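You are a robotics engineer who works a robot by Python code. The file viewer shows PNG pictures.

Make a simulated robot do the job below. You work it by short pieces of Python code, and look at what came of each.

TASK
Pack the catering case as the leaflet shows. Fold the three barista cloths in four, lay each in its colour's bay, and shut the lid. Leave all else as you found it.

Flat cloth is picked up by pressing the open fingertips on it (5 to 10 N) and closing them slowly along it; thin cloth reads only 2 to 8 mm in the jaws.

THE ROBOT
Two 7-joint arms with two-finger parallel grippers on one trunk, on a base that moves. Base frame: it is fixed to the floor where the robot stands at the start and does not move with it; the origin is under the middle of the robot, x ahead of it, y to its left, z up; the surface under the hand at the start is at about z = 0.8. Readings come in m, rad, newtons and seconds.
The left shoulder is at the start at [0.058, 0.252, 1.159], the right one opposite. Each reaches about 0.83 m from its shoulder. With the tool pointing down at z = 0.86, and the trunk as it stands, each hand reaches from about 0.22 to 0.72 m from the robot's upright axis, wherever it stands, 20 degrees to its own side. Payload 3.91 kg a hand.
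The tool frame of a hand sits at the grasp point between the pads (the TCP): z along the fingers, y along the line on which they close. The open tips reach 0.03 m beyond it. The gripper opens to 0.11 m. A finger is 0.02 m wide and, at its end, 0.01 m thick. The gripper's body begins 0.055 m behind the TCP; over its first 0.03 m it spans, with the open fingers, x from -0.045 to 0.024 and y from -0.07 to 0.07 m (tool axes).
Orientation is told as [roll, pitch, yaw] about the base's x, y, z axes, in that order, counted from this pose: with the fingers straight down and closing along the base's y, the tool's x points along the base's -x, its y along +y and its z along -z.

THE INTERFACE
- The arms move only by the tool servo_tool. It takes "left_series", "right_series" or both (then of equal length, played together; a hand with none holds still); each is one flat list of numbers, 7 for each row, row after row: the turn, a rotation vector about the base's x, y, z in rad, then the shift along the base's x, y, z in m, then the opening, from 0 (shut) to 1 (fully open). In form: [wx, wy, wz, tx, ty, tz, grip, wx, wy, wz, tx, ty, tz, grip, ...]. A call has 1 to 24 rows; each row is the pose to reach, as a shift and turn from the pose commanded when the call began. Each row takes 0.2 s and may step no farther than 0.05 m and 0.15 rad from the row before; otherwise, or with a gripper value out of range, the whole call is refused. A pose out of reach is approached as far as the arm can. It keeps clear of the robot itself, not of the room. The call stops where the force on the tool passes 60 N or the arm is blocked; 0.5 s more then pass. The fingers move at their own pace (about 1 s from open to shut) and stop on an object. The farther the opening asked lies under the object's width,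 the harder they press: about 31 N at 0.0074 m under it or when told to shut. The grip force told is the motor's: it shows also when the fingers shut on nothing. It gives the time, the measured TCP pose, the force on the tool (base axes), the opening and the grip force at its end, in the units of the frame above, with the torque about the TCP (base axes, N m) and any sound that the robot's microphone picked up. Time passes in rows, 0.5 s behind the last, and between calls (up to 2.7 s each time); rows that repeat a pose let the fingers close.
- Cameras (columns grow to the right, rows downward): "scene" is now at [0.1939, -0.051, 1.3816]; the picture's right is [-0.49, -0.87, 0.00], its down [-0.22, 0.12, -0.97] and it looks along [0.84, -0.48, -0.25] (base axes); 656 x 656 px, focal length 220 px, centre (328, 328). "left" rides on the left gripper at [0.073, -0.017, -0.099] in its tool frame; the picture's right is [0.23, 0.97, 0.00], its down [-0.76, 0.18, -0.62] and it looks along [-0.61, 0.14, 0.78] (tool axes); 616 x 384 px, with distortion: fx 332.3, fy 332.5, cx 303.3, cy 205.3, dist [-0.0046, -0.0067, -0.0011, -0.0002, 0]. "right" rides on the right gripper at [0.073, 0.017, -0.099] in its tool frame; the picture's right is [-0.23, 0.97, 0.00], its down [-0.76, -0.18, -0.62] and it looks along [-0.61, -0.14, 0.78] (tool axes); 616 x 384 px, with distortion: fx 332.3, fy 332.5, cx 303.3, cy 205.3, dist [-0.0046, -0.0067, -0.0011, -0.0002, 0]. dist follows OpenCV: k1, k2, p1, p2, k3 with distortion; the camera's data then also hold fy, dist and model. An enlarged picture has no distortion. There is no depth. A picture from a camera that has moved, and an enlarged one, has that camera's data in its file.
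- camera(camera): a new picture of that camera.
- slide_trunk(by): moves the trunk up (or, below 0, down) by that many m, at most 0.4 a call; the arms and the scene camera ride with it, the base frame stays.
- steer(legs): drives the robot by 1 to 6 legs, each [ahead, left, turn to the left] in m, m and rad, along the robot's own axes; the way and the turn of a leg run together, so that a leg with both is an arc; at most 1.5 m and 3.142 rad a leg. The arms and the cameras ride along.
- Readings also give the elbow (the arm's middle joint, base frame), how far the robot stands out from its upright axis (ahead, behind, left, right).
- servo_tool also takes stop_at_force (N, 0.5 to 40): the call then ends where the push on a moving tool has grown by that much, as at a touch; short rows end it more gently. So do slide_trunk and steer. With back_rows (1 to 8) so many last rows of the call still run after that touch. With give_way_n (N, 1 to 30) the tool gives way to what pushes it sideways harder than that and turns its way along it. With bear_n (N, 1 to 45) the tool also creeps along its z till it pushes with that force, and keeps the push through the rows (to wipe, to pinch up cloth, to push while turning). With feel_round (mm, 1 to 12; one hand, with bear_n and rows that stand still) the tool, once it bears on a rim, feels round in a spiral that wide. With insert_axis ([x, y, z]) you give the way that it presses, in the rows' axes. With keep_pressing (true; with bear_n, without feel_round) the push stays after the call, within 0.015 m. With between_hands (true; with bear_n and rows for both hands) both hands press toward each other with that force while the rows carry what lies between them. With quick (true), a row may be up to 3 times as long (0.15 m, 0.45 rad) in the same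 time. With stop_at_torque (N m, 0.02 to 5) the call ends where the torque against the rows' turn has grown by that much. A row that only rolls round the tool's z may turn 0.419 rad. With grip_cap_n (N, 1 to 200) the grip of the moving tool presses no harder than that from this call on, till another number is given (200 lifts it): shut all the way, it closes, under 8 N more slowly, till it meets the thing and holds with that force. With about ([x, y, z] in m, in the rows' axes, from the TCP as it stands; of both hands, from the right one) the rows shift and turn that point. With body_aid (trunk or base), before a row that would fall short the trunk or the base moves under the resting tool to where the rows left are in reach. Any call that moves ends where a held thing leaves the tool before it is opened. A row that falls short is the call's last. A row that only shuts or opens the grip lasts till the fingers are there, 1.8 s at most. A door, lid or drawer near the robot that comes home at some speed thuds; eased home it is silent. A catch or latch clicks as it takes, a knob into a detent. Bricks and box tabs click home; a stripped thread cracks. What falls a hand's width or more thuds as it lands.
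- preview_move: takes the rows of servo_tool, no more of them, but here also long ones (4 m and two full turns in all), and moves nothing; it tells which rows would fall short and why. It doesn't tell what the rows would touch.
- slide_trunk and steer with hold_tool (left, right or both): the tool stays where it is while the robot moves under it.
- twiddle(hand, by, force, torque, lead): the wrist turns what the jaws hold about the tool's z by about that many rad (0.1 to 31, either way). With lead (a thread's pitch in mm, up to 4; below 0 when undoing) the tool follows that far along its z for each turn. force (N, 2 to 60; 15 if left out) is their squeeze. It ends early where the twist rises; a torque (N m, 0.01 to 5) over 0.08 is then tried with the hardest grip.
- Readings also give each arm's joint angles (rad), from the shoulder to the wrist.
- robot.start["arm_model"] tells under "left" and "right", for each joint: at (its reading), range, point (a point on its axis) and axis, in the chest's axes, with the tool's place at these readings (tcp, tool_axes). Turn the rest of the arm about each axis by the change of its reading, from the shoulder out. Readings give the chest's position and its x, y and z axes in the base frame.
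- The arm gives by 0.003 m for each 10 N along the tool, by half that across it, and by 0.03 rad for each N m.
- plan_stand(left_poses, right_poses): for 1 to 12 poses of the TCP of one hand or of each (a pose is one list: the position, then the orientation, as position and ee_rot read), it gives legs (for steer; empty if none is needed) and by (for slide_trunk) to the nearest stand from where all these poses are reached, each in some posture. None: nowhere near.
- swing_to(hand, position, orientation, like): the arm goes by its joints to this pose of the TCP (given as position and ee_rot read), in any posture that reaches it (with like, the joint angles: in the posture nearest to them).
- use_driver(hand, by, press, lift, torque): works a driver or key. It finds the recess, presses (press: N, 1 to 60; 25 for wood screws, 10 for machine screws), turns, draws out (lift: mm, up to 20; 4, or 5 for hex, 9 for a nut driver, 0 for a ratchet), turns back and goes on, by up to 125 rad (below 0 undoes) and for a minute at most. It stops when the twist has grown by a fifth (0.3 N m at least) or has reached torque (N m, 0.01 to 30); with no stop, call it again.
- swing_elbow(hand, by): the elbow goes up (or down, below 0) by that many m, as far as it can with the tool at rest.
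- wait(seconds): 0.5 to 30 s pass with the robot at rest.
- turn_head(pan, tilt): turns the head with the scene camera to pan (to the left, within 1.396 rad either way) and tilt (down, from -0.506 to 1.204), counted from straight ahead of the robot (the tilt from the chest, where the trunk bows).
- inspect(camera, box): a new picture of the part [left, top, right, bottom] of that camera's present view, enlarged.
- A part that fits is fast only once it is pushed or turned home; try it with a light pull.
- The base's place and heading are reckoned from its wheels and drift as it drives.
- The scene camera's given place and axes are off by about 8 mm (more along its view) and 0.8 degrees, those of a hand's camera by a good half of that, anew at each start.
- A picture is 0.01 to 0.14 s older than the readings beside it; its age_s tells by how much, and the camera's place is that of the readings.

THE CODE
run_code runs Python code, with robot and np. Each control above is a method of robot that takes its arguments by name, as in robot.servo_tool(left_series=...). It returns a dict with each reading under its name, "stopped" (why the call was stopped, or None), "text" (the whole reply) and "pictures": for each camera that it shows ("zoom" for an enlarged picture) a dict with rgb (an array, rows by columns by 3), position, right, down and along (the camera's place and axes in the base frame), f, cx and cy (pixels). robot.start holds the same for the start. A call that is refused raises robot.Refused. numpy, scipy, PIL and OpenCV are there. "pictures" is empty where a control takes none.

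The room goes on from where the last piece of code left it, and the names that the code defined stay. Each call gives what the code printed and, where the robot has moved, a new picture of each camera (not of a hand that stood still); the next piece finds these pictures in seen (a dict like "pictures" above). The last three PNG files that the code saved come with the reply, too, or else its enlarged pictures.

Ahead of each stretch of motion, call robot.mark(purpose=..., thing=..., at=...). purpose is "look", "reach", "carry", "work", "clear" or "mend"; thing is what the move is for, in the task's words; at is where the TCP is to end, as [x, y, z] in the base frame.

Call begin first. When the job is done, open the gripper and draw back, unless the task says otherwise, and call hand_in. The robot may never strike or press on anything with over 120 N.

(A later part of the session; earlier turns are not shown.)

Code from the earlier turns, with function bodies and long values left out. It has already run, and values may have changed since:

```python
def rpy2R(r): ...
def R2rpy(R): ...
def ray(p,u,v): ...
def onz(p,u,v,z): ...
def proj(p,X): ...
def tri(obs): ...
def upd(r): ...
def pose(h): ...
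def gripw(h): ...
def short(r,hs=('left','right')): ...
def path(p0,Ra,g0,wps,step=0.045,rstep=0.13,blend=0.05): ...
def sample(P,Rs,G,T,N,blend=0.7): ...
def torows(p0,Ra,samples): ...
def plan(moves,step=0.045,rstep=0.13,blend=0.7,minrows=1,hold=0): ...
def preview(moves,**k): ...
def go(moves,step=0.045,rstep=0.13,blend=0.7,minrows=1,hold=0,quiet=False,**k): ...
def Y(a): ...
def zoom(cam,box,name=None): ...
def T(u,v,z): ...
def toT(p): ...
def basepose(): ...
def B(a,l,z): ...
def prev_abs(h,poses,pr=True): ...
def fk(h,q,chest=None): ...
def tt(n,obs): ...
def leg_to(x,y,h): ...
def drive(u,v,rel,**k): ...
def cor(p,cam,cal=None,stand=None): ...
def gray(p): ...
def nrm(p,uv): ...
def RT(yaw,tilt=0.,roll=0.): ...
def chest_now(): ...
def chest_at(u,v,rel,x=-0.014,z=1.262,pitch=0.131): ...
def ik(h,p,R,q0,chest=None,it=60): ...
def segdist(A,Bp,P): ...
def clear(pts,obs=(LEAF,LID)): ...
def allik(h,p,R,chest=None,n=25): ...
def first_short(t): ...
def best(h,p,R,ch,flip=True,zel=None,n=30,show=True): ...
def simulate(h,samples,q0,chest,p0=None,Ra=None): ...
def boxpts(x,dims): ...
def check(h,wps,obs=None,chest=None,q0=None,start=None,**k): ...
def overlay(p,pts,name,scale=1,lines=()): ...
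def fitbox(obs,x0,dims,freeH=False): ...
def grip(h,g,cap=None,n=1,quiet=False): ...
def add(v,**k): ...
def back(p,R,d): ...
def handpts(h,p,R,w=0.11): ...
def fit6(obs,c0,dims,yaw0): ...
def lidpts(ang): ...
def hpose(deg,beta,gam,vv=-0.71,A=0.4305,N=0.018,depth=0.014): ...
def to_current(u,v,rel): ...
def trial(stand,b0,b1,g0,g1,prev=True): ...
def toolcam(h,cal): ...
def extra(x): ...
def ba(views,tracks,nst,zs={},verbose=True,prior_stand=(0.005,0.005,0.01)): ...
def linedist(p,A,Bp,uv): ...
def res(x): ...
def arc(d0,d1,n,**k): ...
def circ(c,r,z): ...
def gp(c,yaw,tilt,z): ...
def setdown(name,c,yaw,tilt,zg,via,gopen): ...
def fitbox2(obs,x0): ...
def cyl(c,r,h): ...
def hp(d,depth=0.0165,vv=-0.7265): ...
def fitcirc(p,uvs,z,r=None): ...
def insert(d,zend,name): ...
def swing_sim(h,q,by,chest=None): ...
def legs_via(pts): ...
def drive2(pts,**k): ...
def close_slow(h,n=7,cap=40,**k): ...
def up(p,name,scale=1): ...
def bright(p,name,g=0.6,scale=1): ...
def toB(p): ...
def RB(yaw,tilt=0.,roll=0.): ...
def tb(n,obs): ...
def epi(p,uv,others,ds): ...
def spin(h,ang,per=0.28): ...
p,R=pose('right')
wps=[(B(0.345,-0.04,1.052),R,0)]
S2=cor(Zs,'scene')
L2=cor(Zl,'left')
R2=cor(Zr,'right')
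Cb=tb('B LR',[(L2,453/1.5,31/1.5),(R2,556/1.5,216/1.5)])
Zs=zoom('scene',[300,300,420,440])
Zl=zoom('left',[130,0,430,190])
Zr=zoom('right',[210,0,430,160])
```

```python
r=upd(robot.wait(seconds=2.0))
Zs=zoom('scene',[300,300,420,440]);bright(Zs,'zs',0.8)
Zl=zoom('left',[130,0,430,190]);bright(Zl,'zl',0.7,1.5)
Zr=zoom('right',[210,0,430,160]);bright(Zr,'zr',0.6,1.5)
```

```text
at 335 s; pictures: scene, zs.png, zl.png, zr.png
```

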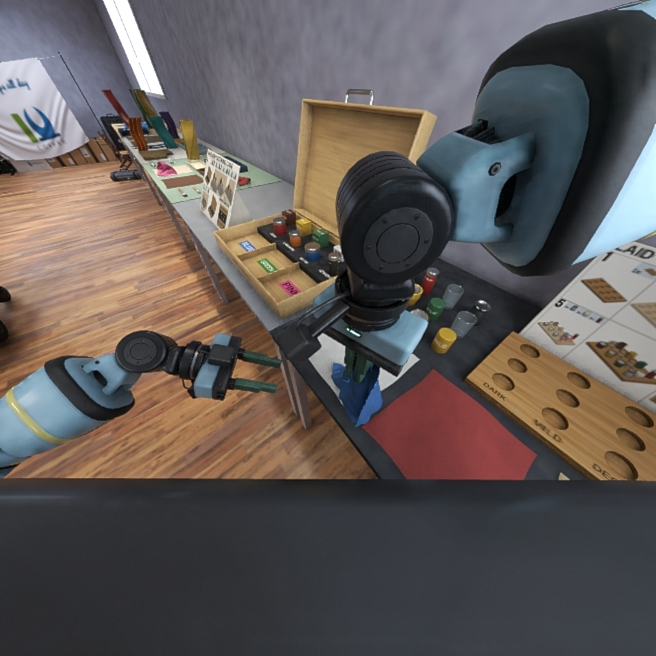

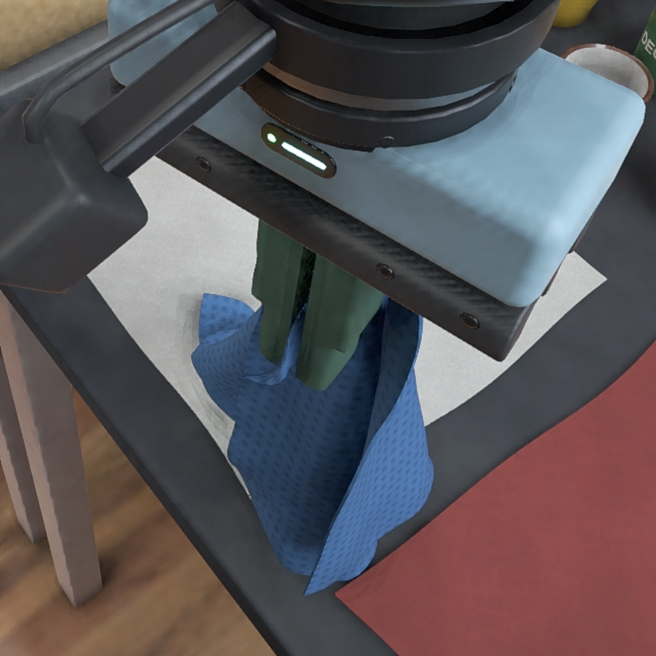

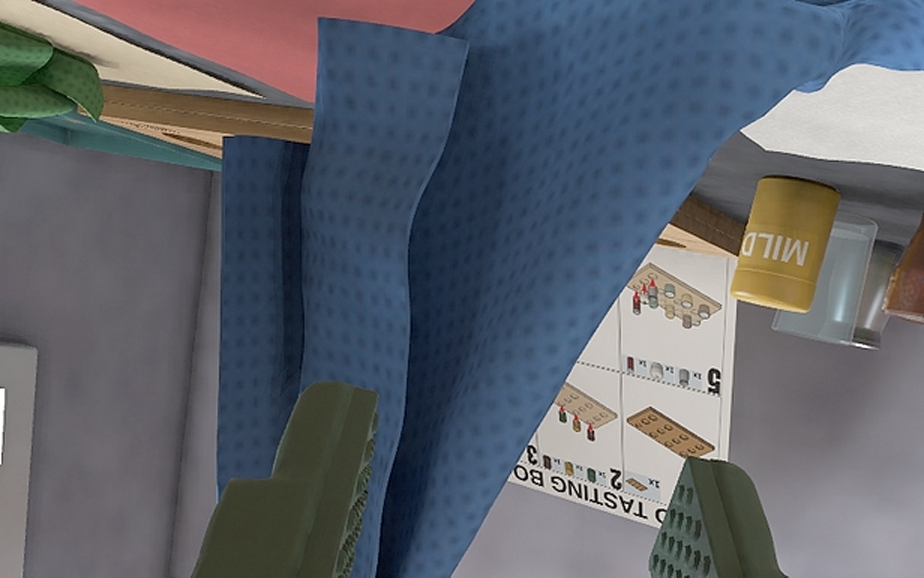

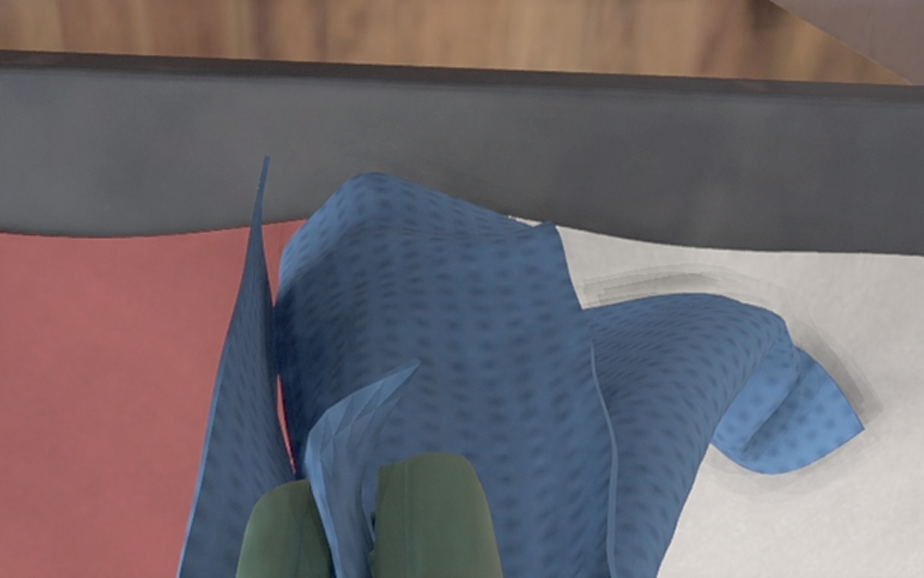

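```python
S2=cor(Zs,'scene');L2=cor(Zl,'left');R2=cor(Zr,'right')
Cb=tb('B LR',[(L2,468/1.5,42/1.5),(R2,553/1.5,222/1.5)]);print(proj(S2,Cb))
Cd=tb('D',[(L2,223/1.5,136/1.5),(R2,267/1.5,156/1.5),(S2,304,595)])
tb('D LR',[(L2,223/1.5,136/1.5),(R2,267/1.5,156/1.5)])
tb('curl',[(L2,318/1.5,17/1.5),(R2,372/1.5,172/1.5)])
# edge of the near flap: match along the edge curves
def curve_tri(p1,c1,p2,c2,n=60):
    c2=np.array(c2,float);s=np.r_[0,np.cumsum(np.linalg.norm(np.diff(c2,axis=0),axis=1))]
    ss=np.linspace(0,s[-1],n*5);cc=np.c_[np.interp(ss,s,c2[:,0]),np.interp(ss,s,c2[:,1])]
    out=[]
    for a in c1:
        best=min(((np.abs(np.array(e)).sum(),X,b) for b in cc for X,e in [tri([(p1,*a),(p2,*b)])]),key=lambda t:t[0])
        out.append(best[1]);print(np.round(a),np.round(b:=best[2]),toB(best[1]),round(best[0],1))
    return out
E=curve_tri(L2,np.array([(468,42),(447,140),(410,250),(410,330),(395,470)])/1.5,R2,np.array([(553,222),(565,260),(583,310),(593,350),(600,400),(614,450),(610,560)])/1.5)
print('flap edge at lower rim')
E=curve_tri(L2,np.array([(468,42),(420,30),(370,22),(318,17)])/1.5,R2,np.array([(553,222),(530,226),(480,205),(420,185),(372,172),(330,200)])/1.5)
```

```text
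B LR [ 0.3788 -0.0318  0.8346] [array([2. , 1.2]), array([-1.5, -1.7])]
[241.4522 482.9199]
D [ 0.3173 -0.0551  0.8662] [array([-2.9,  0.3]), array([8.5, 0.9]), array([4.2, 3.3])]
D LR [ 0.3164 -0.0571  0.8655] [array([-3.7, -1.4]), array([3., 4.])]
curl [ 0.3388 -0.0513  0.8332] [array([-0.8, -0.4]), array([0.6, 0.8])]
[312.  28.] [369. 148.] [ 0.3788 -0.0318  0.8346] 6.4
[298.  93.] [372. 159.] [ 0.3771 -0.0308  0.857 ] 0.3
[273. 167.] [376. 170.] [ 0.3726 -0.0288  0.8844] 0.3
[273. 220.] [387. 201.] [ 0.3759 -0.0304  0.9037] 0.0
[263. 313.] [400. 266.] [ 0.3782 -0.0343  0.9413] 0.0
flap edge at lower rim
[312.  28.] [361. 149.] [ 0.378  -0.034   0.8339] 0.0
[280.  20.] [326. 139.] [ 0.3657 -0.0398  0.8327] 0.0
[247.  15.] [290. 127.] [ 0.3529 -0.0448  0.8327] 0.0
[212.  11.] [250. 115.] [ 0.3392 -0.0509  0.8334] 0.0
at 335 s; pictures: none, as the robot has not moved
```

```python
print('tail',toB(onz(R2,864/1.5,429/1.5,0.826)),[np.round(toB(onz(R2,a/1.5,b/1.5,0.815)),3) for a,b in [(583,310),(720,293),(785,320)]])
p,R=pose('right')
wr=[(B(0.325,0.005,1.047),R,0)]
RL=RB(-1.9,1.15)
wl=[(back(B(0.362,0.02,0.85),RL,0.085),RL,0.36)]
print(toB(wl[0][0]))
check('right',wr);ql=check('left',wl)
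preview({'right':wr,'left':wl})
check('left',[(B(0.362,0.02,0.85),RL,0.36)],q0=ql,start=wl[0][:2])
```

```text
tail [ 0.4875 -0.0176  0.826 ] [array([ 0.407, -0.046,  0.815]), array([ 0.432, -0.019,  0.815]), array([ 0.452, -0.013,  0.815])]
[0.3871 0.0934 0.8847]
rows 2 hand/arm clearance {'leaf': (0.973, 0.999), 'lid': (0.554, 0.585), 'wall': (0.755, 0.686)} max err 0.0 q end [ 2.63  0.19 -1.83  2.07  2.08 -1.2   2.35] elbow [ 0.5946 -1.5466  1.3339]
rows 3 hand/arm clearance {'leaf': (0.766, 0.763), 'lid': (0.538, 0.577), 'wall': (0.835, 0.899)} max err 0.0 q end [ 1.01  0.76 -0.83  1.89  1.97 -1.18 -1.24] elbow [-0.0685 -1.1694  0.9437]
3 rows: every row is in reach
rows 2 hand/arm clearance {'leaf': (0.775, 0.772), 'lid': (0.524, 0.549), 'wall': (0.811, 0.862)} max err 0.0 q end [ 0.99  0.62 -0.95  1.89  1.8  -1.06 -1.16] elbow [-0.0308 -1.1892  0.913 ]
at 335 s; pictures: scene
```

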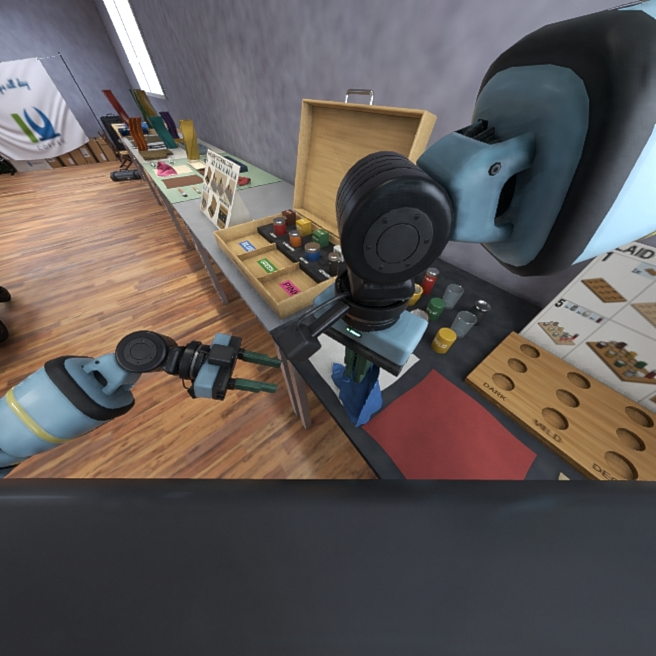

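```python
robot.mark(purpose='reach',thing='blue barista cloth',at=list(map(float,wl[0][0])))
r=go({'right':wr,'left':wl},minrows=8,blend=1.0)
```

```text
right: p=[-0.1927 -1.4065  1.0461] rpy=[-0.003  0.004 -0.156] F=[0.2, 0.3, -0.3] T=[0.02, 0.02, 0.03] w=0.0025 gf=30.9 q=[2.625, 0.195, -1.824, 2.073, 2.07, -1.206, 2.363] el=[-0.0381, -1.6569, 1.3322]
left: p=[-0.1789 -1.2998  0.8853] rpy=[-0.002 -1.153 -1.397] F=[0.0, 0.5, -0.6] T=[0.0, 0.0, -0.01] w=0.0398 gf=0.0 q=[1.021, 0.763, -0.848, 1.883, 1.979, -1.178, -1.243] el=[-0.5047, -1.0537, 0.943]
t=337.5 base=[-0.4738, -1.5671, 0.503] chest=[-0.4356, -1.5467, 1.1579] trunk=[-0.411, 0.104] stopped=None
  left joints allow a turn about the tool's z of: [1.745, -4.887]
  right joints allow a turn about the tool's z of: [0.873, -5.585]
at 338 s; pictures: scene, right, left
```

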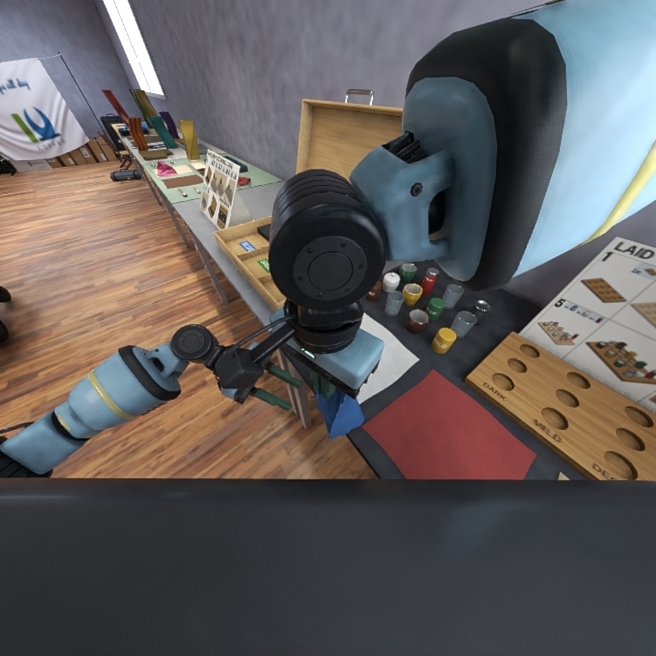

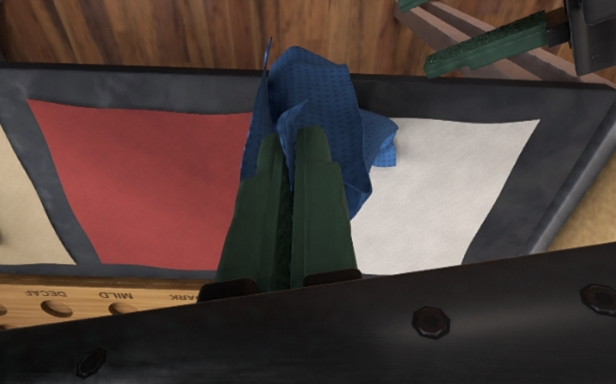

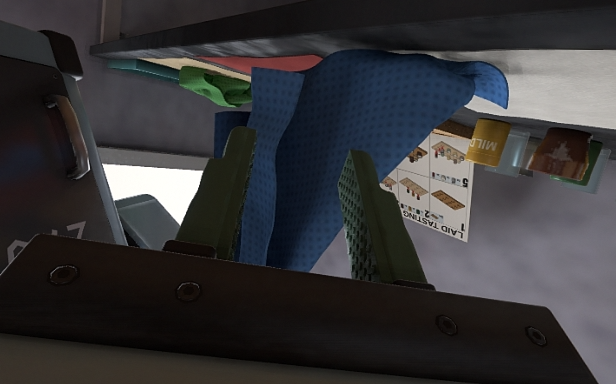

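```python
Zl=zoom('left',[200,20,500,240]);bright(Zl,'zl',0.7,1.5)
Zr=zoom('right',[210,0,430,160]);bright(Zr,'zr',0.6,1.5)
Zs=zoom('scene',[270,320,400,450]);bright(Zs,'zs',0.8)
```

```text
at 339 s; pictures: zl.png, zr.png, zs.png
```

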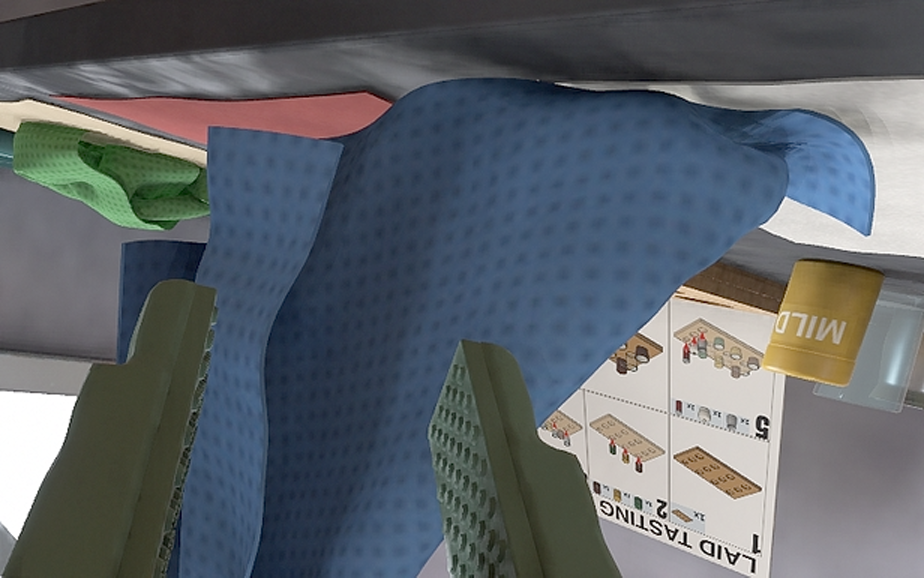

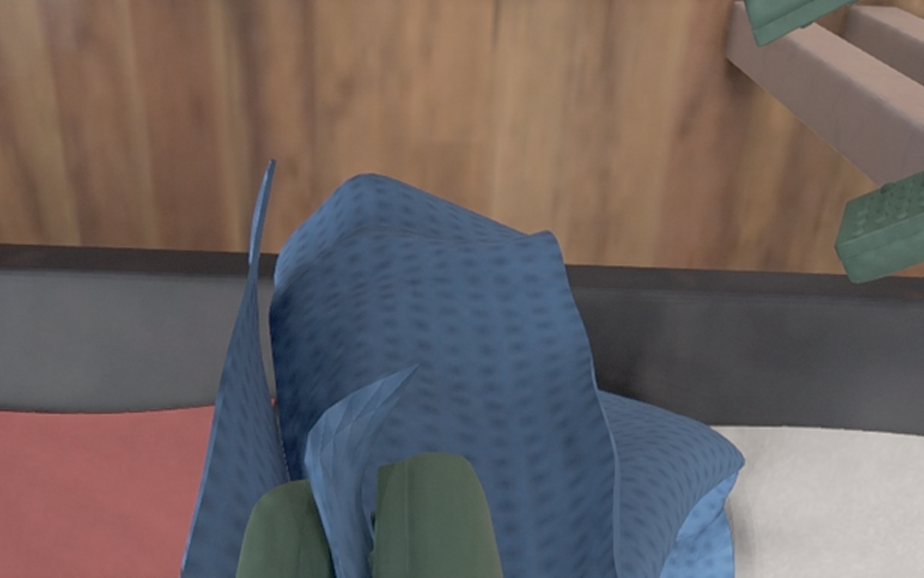

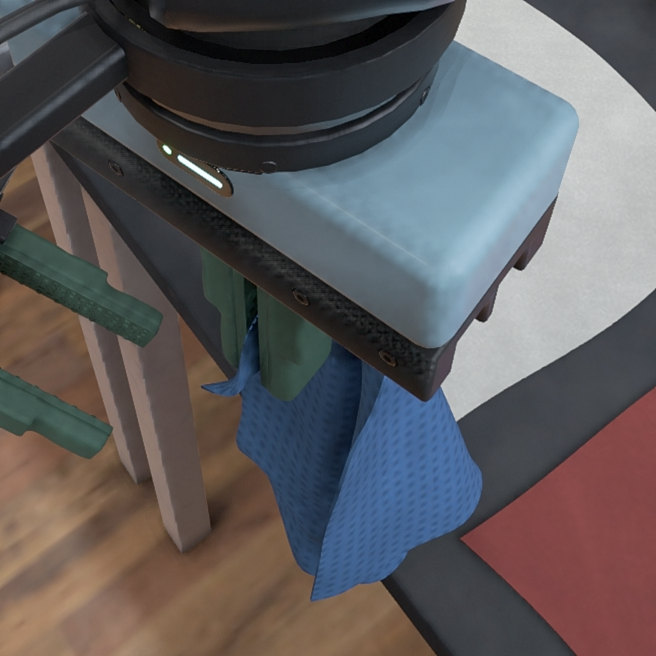

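```python
S2=cor(Zs,'scene');L2=cor(Zl,'left');R2=cor(Zr,'right')
Cb=tb('B LR',[(L2,343/1.5,143/1.5),(R2,552/1.5,233/1.5)]);print(proj(S2,Cb))
tb('curl',[(L2,208/1.5,127/1.5),(R2,365/1.5,174/1.5)])
E=curve_tri(L2,np.array([(320,220),(270,330),(265,450),(255,560)])/1.5,R2,np.array([(552,233),(568,280),(590,350),(600,400),(617,470),(614,560)])/1.5)
E=curve_tri(L2,np.array([(310,138),(260,132)])/1.5,R2,np.array([(552,233),(530,235),(480,213),(420,190),(365,174),(330,200)])/1.5)
# middle layer's lower edge
E=curve_tri(L2,np.array([(640,92),(700,108)])/1.5,R2,np.array([(598,390),(680,413),(745,460)])/1.5)
for a,b in [(343,143),(390,108),(430,85),(480,78),(560,85)]:
    print(a,b,toB(onz(L2,a/1.5,b/1.5,0.812)))
```

```text
B LR [0.3582 0.0094 0.8289] [array([6. , 3.5]), array([-3.2, -5.8])]
[266.4225 470.8308]
curl [ 0.3158 -0.0096  0.8281] [array([2.1, 1. ]), array([-1.1, -2.4])]
[213. 147.] [368. 155.] [0.3552 0.0112 0.846 ] 5.5
[180. 220.] [368. 155.] [0.3487 0.0147 0.8728] 0.0
[177. 300.] [382. 199.] [0.3525 0.0126 0.9017] 0.4
[170. 373.] [396. 246.] [0.3548 0.0106 0.9307] 0.0
[207.  92.] [324. 144.] [0.3455 0.0012 0.8273] 0.2
[173.  88.] [285. 128.] [ 0.331  -0.0039  0.8274] 0.2
[427.  61.] [420. 266.] [ 0.4178 -0.0142  0.8017] 0.0
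[467.  72.] [454. 276.] [ 0.4313 -0.0075  0.8046] 0.0
343 143 [ 0.3245 -0.1095  0.812 ]
390 108 [ 0.3564 -0.0298  0.812 ]
430 85 [0.372  0.0048 0.812 ]
480 78 [0.3845 0.0189 0.812 ]
560 85 [0.4011 0.0241 0.812 ]
at 339 s; pictures: none, as the robot has not moved
```

```python
RL=RB(-2.15,1.15)
pg=B(0.3535,0.016,0.850)
wl=[(back(pg,RL,0.04),RL,0.36),(pg,RL,0.36)]
check('left',wl)
robot.mark(purpose='reach',thing='blue barista cloth',at=list(map(float,pg)))
r=go({'left':wl},step=0.018)
Zl=zoom('left',[170,60,470,280]);bright(Zl,'zl',0.7,1.5)
Zr=zoom('right',[210,0,430,160]);bright(Zr,'zr',0.6,1.5)
```

```text
rows 3 hand/arm clearance {'leaf': (0.761, 0.758), 'lid': (0.509, 0.511), 'wall': (0.803, 0.824)} max err 0.0 q end [ 1.08  0.53 -1.    1.76  1.9  -1.28 -1.32] elbow [ 0.006  -1.1839  0.9167]
left: p=[-0.1735 -1.3845  0.8505] rpy=[ 0.003 -1.149 -1.651] F=[0.3, 0.0, -0.2] T=[-0.02, 0.04, -0.02] w=0.0398 gf=0.1 q=[1.066, 0.527, -0.99, 1.766, 1.885, -1.286, -1.309] el=[-0.4487, -1.0981, 0.9131]
t=340.8 base=[-0.4738, -1.5671, 0.503] chest=[-0.4357, -1.5464, 1.1579] trunk=[-0.411, 0.104] stopped=None
  left joints allow a turn about the tool's z of: [1.745, -4.887]
at 341 s; pictures: scene, left, zl.png, zr.png
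```

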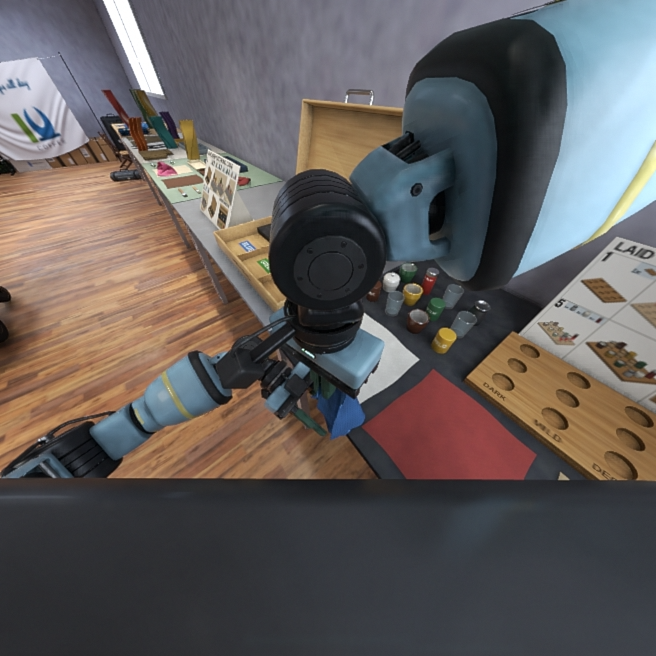

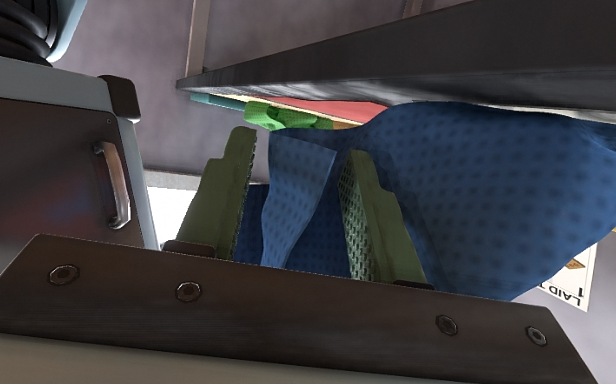

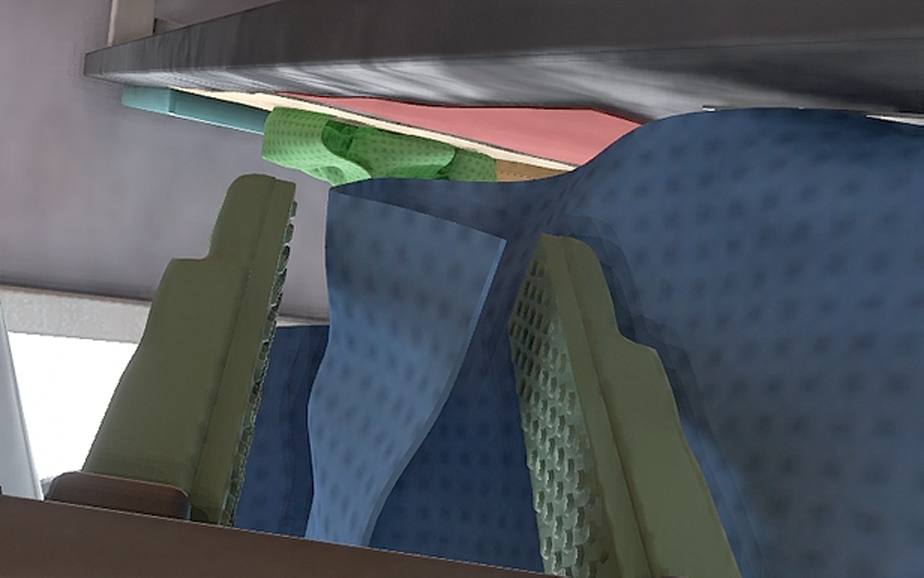

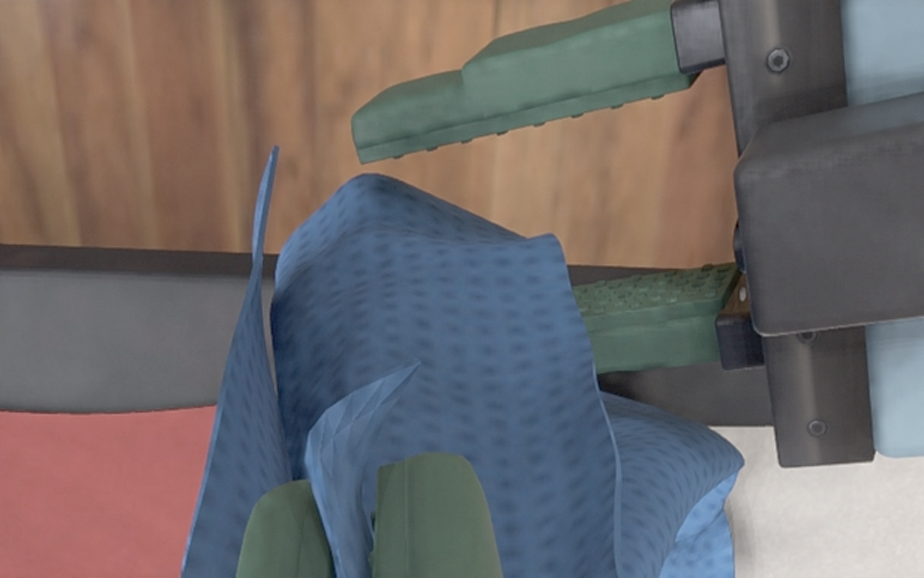

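```python
robot.mark(purpose='reach',thing='blue barista cloth',at=list(map(float,pg)))
r=grip('left',0,cap=40)
Zl=zoom('left',[170,60,470,280]);bright(Zl,'zl',0.7,1.5)
Zr=zoom('right',[210,0,430,160]);bright(Zr,'zr',0.6,1.5)
```

```text
left: p=[-0.1735 -1.3845  0.8505] rpy=[ 0.003 -1.149 -1.651] F=[-0.2, 0.4, 0.3] T=[-0.03, 0.03, 0.01] w=0.0017 gf=31.1 q=[1.066, 0.527, -0.99, 1.766, 1.885, -1.286, -1.309] el=[-0.4487, -1.0981, 0.9131]
t=341.5 base=[-0.4738, -1.5671, 0.503] chest=[-0.4356, -1.5466, 1.1579] trunk=[-0.411, 0.104] stopped=None
  left joints allow a turn about the tool's z of: [1.745, -4.887]
at 342 s; pictures: scene, left, zl.png, zr.png
```

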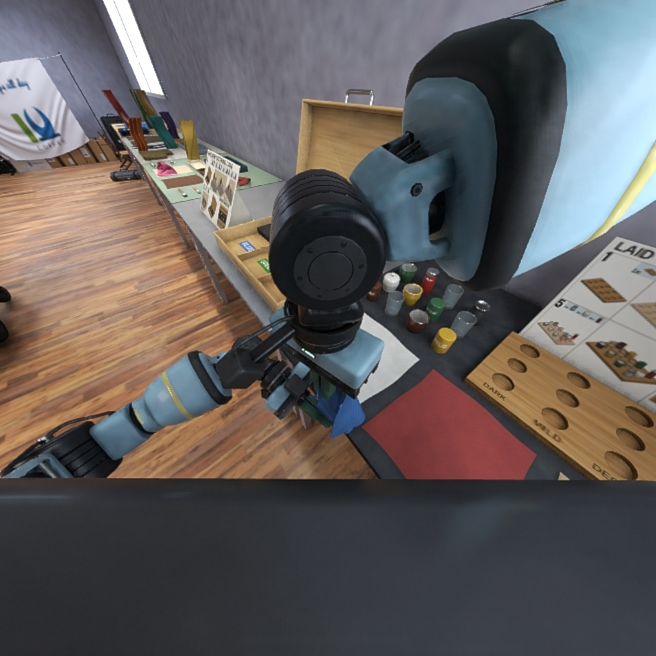

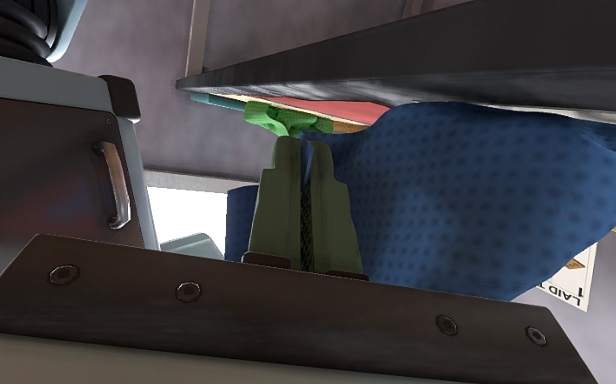

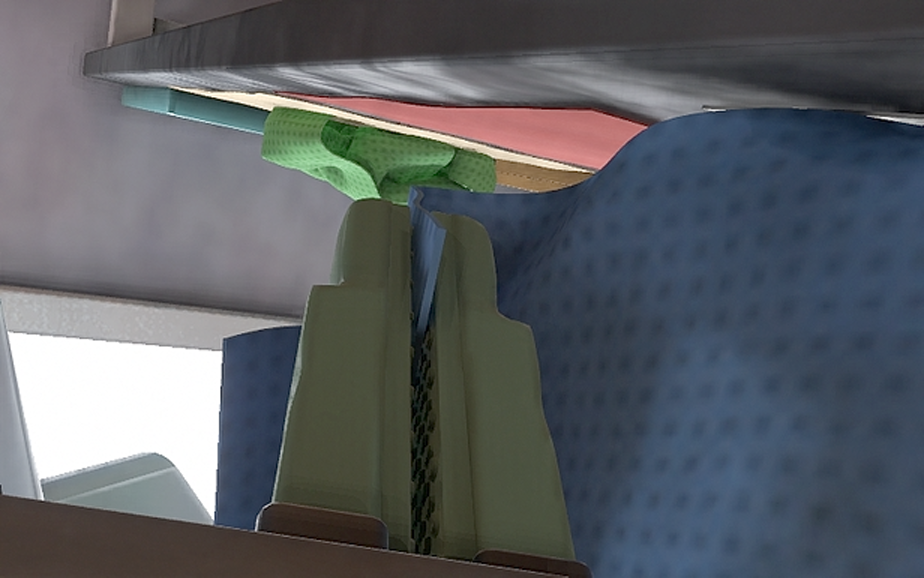

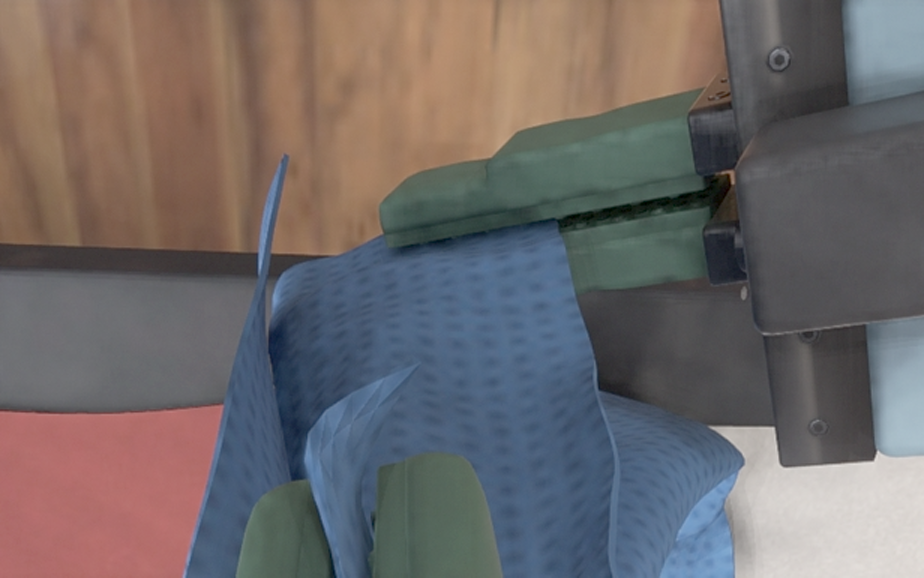

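```python
def hh(moves,**k):
    S=plan(moves,**k);m=[]
    for (pl_,Rl,gl),(pr_,Rr,gr) in zip(S['left'],S['right']):
        a,ra=handpts('left',pl_,Rl,0.11*gl);b,rb=handpts('right',pr_,Rr,0.11*gr)
        d=np.linalg.norm(a[:,None]-b[None],axis=2)-np.array(ra)[:,None]-np.array(rb)[None]
        m.append((round(float(d.min()),3),round(float(np.linalg.norm((pl_+0.015*Rl[:,2])-(pr_+0.015*Rr[:,2]))),3)))
    print('hand-hand gap, pinch distance',m)
print(toT(pose('left')[0]),toT(pose('right')[0]))
mv={'left':[(T(0.365,-1.32,0.95),RT(-0.7,0.75),0),(T(0.375,-1.32,1.10),RT(0,0.05),0)],
    'right':[(T(0.48,-1.34,1.09),RT(1.4,0.0),0),(T(0.55,-1.32,1.10),RT(2.6,0.15),0)]}
hh(mv);check('left',mv['left']);check('right',mv['right']);preview(mv)
```

```text
[ 0.3672 -1.3461  0.8505] [ 0.358  -1.3738  1.0458]
hand-hand gap, pinch distance [(0.074, 0.18), (0.068, 0.173), (0.065, 0.167), (0.064, 0.162), (0.067, 0.159), (0.072, 0.157), (0.076, 0.156), (0.074, 0.156), (0.07, 0.157), (0.062, 0.156), (0.053, 0.153), (0.046, 0.151), (0.04, 0.15), (0.037, 0.151), (0.036, 0.153), (0.037, 0.156), (0.04, 0.16), (0.037, 0.166), (0.032, 0.172)]
rows 13 hand/arm clearance {'leaf': (0.797, 0.794), 'lid': (0.516, 0.521), 'wall': (0.764, 0.798)} max err 0.0 q end [ 1.97  0.25 -1.08  1.97  1.69 -2.    0.84] elbow [ 0.165  -1.1321  1.1492]
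rows 19 hand/arm clearance {'leaf': (0.895, 0.932), 'lid': (0.42, 0.441), 'wall': (0.605, 0.604)} max err 0.0002 q end [ 2.31  0.57 -1.54  1.72  1.92 -1.59 -0.53] elbow [ 0.6923 -1.615   1.2343]
19 rows: every row is in reach
at 342 s; pictures: scene
```

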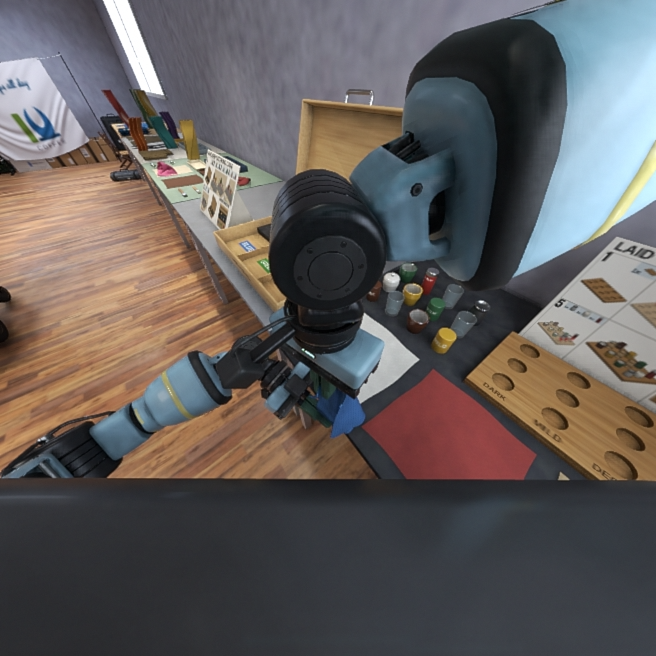

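```python
mv['right'][-1]=(T(0.558,-1.32,1.10),RT(2.6,0.15),0)
robot.mark(purpose='work',thing='blue barista cloth',at=list(map(float,mv['left'][-1][0])))
r=go(mv,rstep=0.145)
Zs=zoom('scene',[250,220,450,420]);bright(Zs,'zs',0.8)
```

```text
left: p=[-0.1549 -1.3629  1.1001] rpy=[-0.001 -0.047 -0.387] F=[0.6, -0.3, -0.3] T=[-0.02, -0.04, -0.04] w=0.0017 gf=31.1 q=[2.171, 0.325, -1.299, 1.965, 1.805, -1.775, 0.798] el=[-0.2971, -1.0922, 1.2088]
right: p=[ 0.0133 -1.4333  1.1009] rpy=[-0.003 -0.154  2.215] F=[0.5, -0.5, -0.6] T=[0.01, -0.01, -0.04] w=0.0025 gf=31.0 q=[2.293, 0.581, -1.538, 1.703, 1.908, -1.592, -0.56] el=[0.029, -1.7602, 1.2307]
t=345.8 base=[-0.4738, -1.5671, 0.503] chest=[-0.4358, -1.546, 1.1608] trunk=[-0.411, 0.104] stopped=None
  left joints allow a turn about the tool's z of: [3.84, -2.269]
  right joints allow a turn about the tool's z of: [4.014, -2.443]
at 346 s; pictures: scene, right, left, zs.png
```

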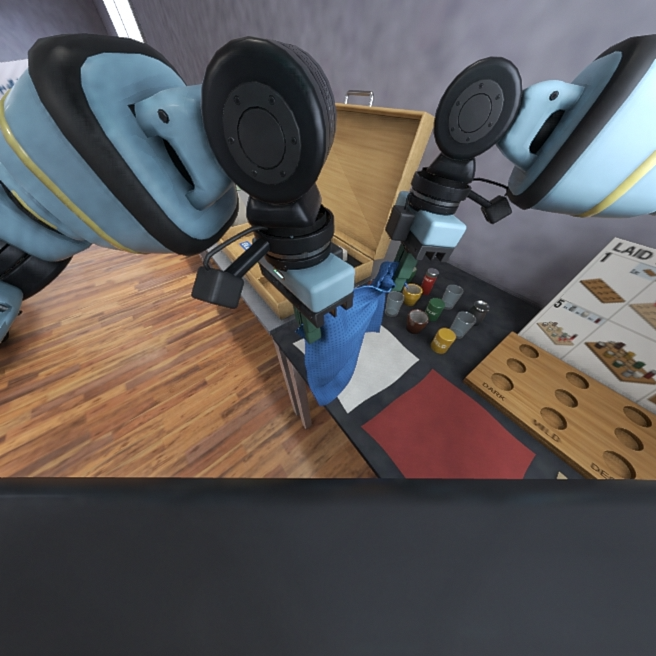

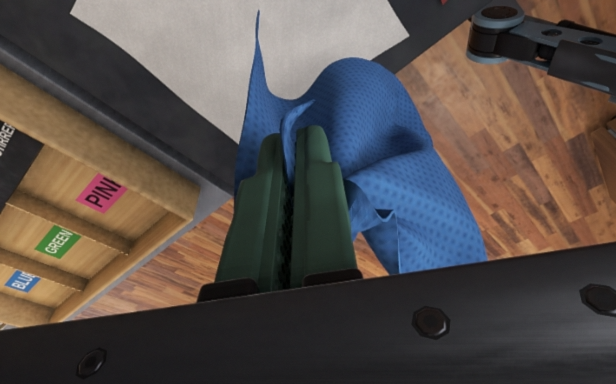

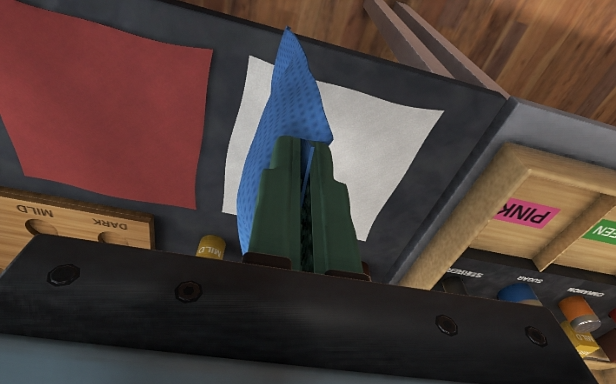

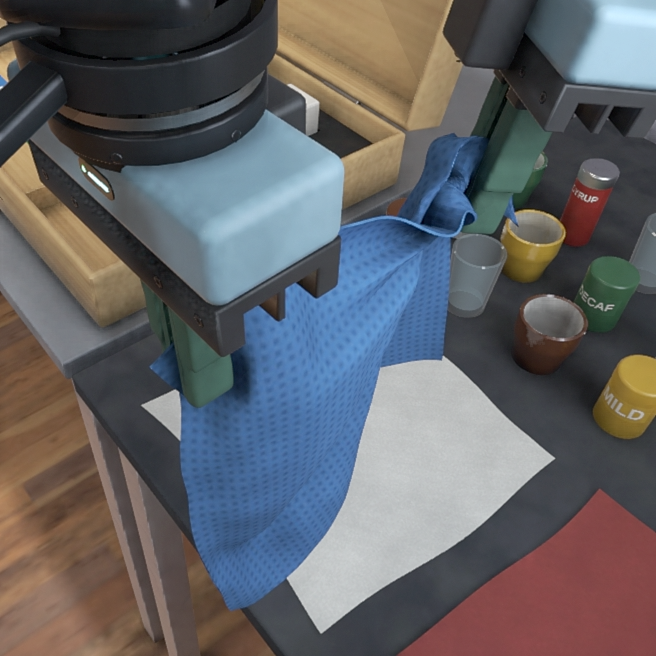

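```python
Zs=zoom('scene',[250,220,450,420])
Zs2=zoom('scene',[345,240,425,320]);bright(Zs2,'zs',0.7)
Zr=zoom('right',[220,0,520,290]);bright(Zr,'zr',0.7,1.6)
Zl=zoom('left',[200,10,420,200]);bright(Zl,'zl',0.7,1.3)
pr=robot.camera(camera='right')['pictures']['right'];pl=robot.camera(camera='left')['pictures']['left']
tt('C',[(cor(Zs,'scene'),230,610),(cor(pl,'left'),288,27)])
tt('D',[(cor(Zs,'scene'),443,357),(cor(pr,'right'),259,9)])
print(toT(pose('left')[0]),toT(pose('right')[0]))
```

```text
C [ 0.3789 -1.332   0.8417] [array([ 0.5, -0.4]), array([ 0.1, -0.5])]
D [ 0.5836 -1.3077  0.933 ] [array([-5.1, -4.2]), array([ 3.4, -6.8])]
[ 0.3762 -1.3191  1.1001] [ 0.5585 -1.3201  1.1009]
at 349 s; pictures: zs.png, zr.png, zl.png
```

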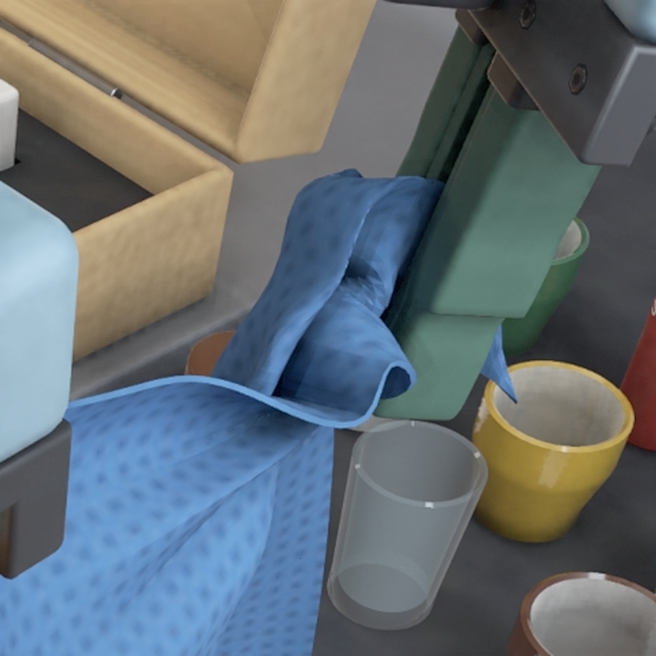

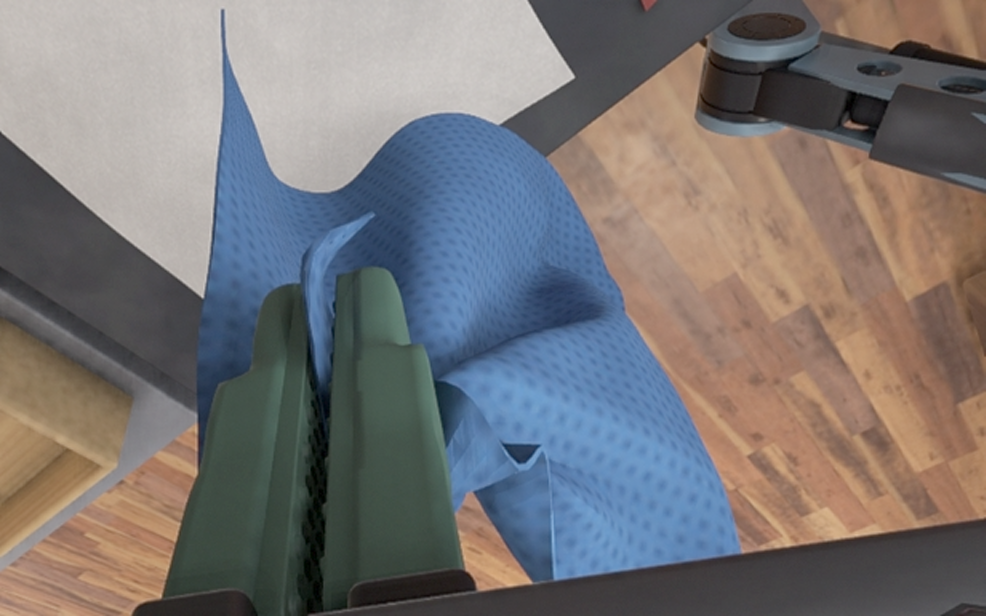

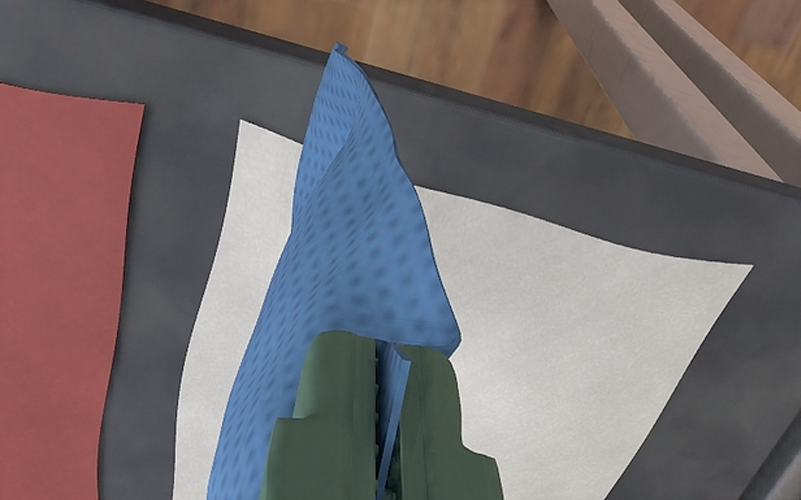

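```python
def nrm(a): a=np.array(a,float);return a/np.linalg.norm(a)
def RS(e,d,al=0.):
    """tool pose for a held sheet: e along the held edge toward the other hand, d into the sheet (table axes)"""
    e=T(*nrm(e));d=T(*nrm(d))
    z=np.cos(al)*d+np.sin(al)*e;x=-(np.cos(al)*e-np.sin(al)*d)
    return np.array([x,np.cross(z,x),z]).T
print(np.round(RS((1,0,0),(0,0,-1),0.05)-RT(0,0.05),3))
for h in ('left','right'): print([np.round(j['range'],2).tolist() for j in robot.start['arm_model'][h]['joints']] if 'joints' in robot.start['arm_model'][h] else robot.start['arm_model'][h].keys())
```

```text
[[ 0.  0.  0.]
 [ 0.  0.  0.]
 [ 0. -0.  0.]]
dict_keys(['at', 'range', 'point', 'axis', 'slides', 'tcp', 'tool_axes'])
dict_keys(['at', 'range', 'point', 'axis', 'slides', 'tcp', 'tool_axes'])
at 349 s; pictures: none, as the robot has not moved
```

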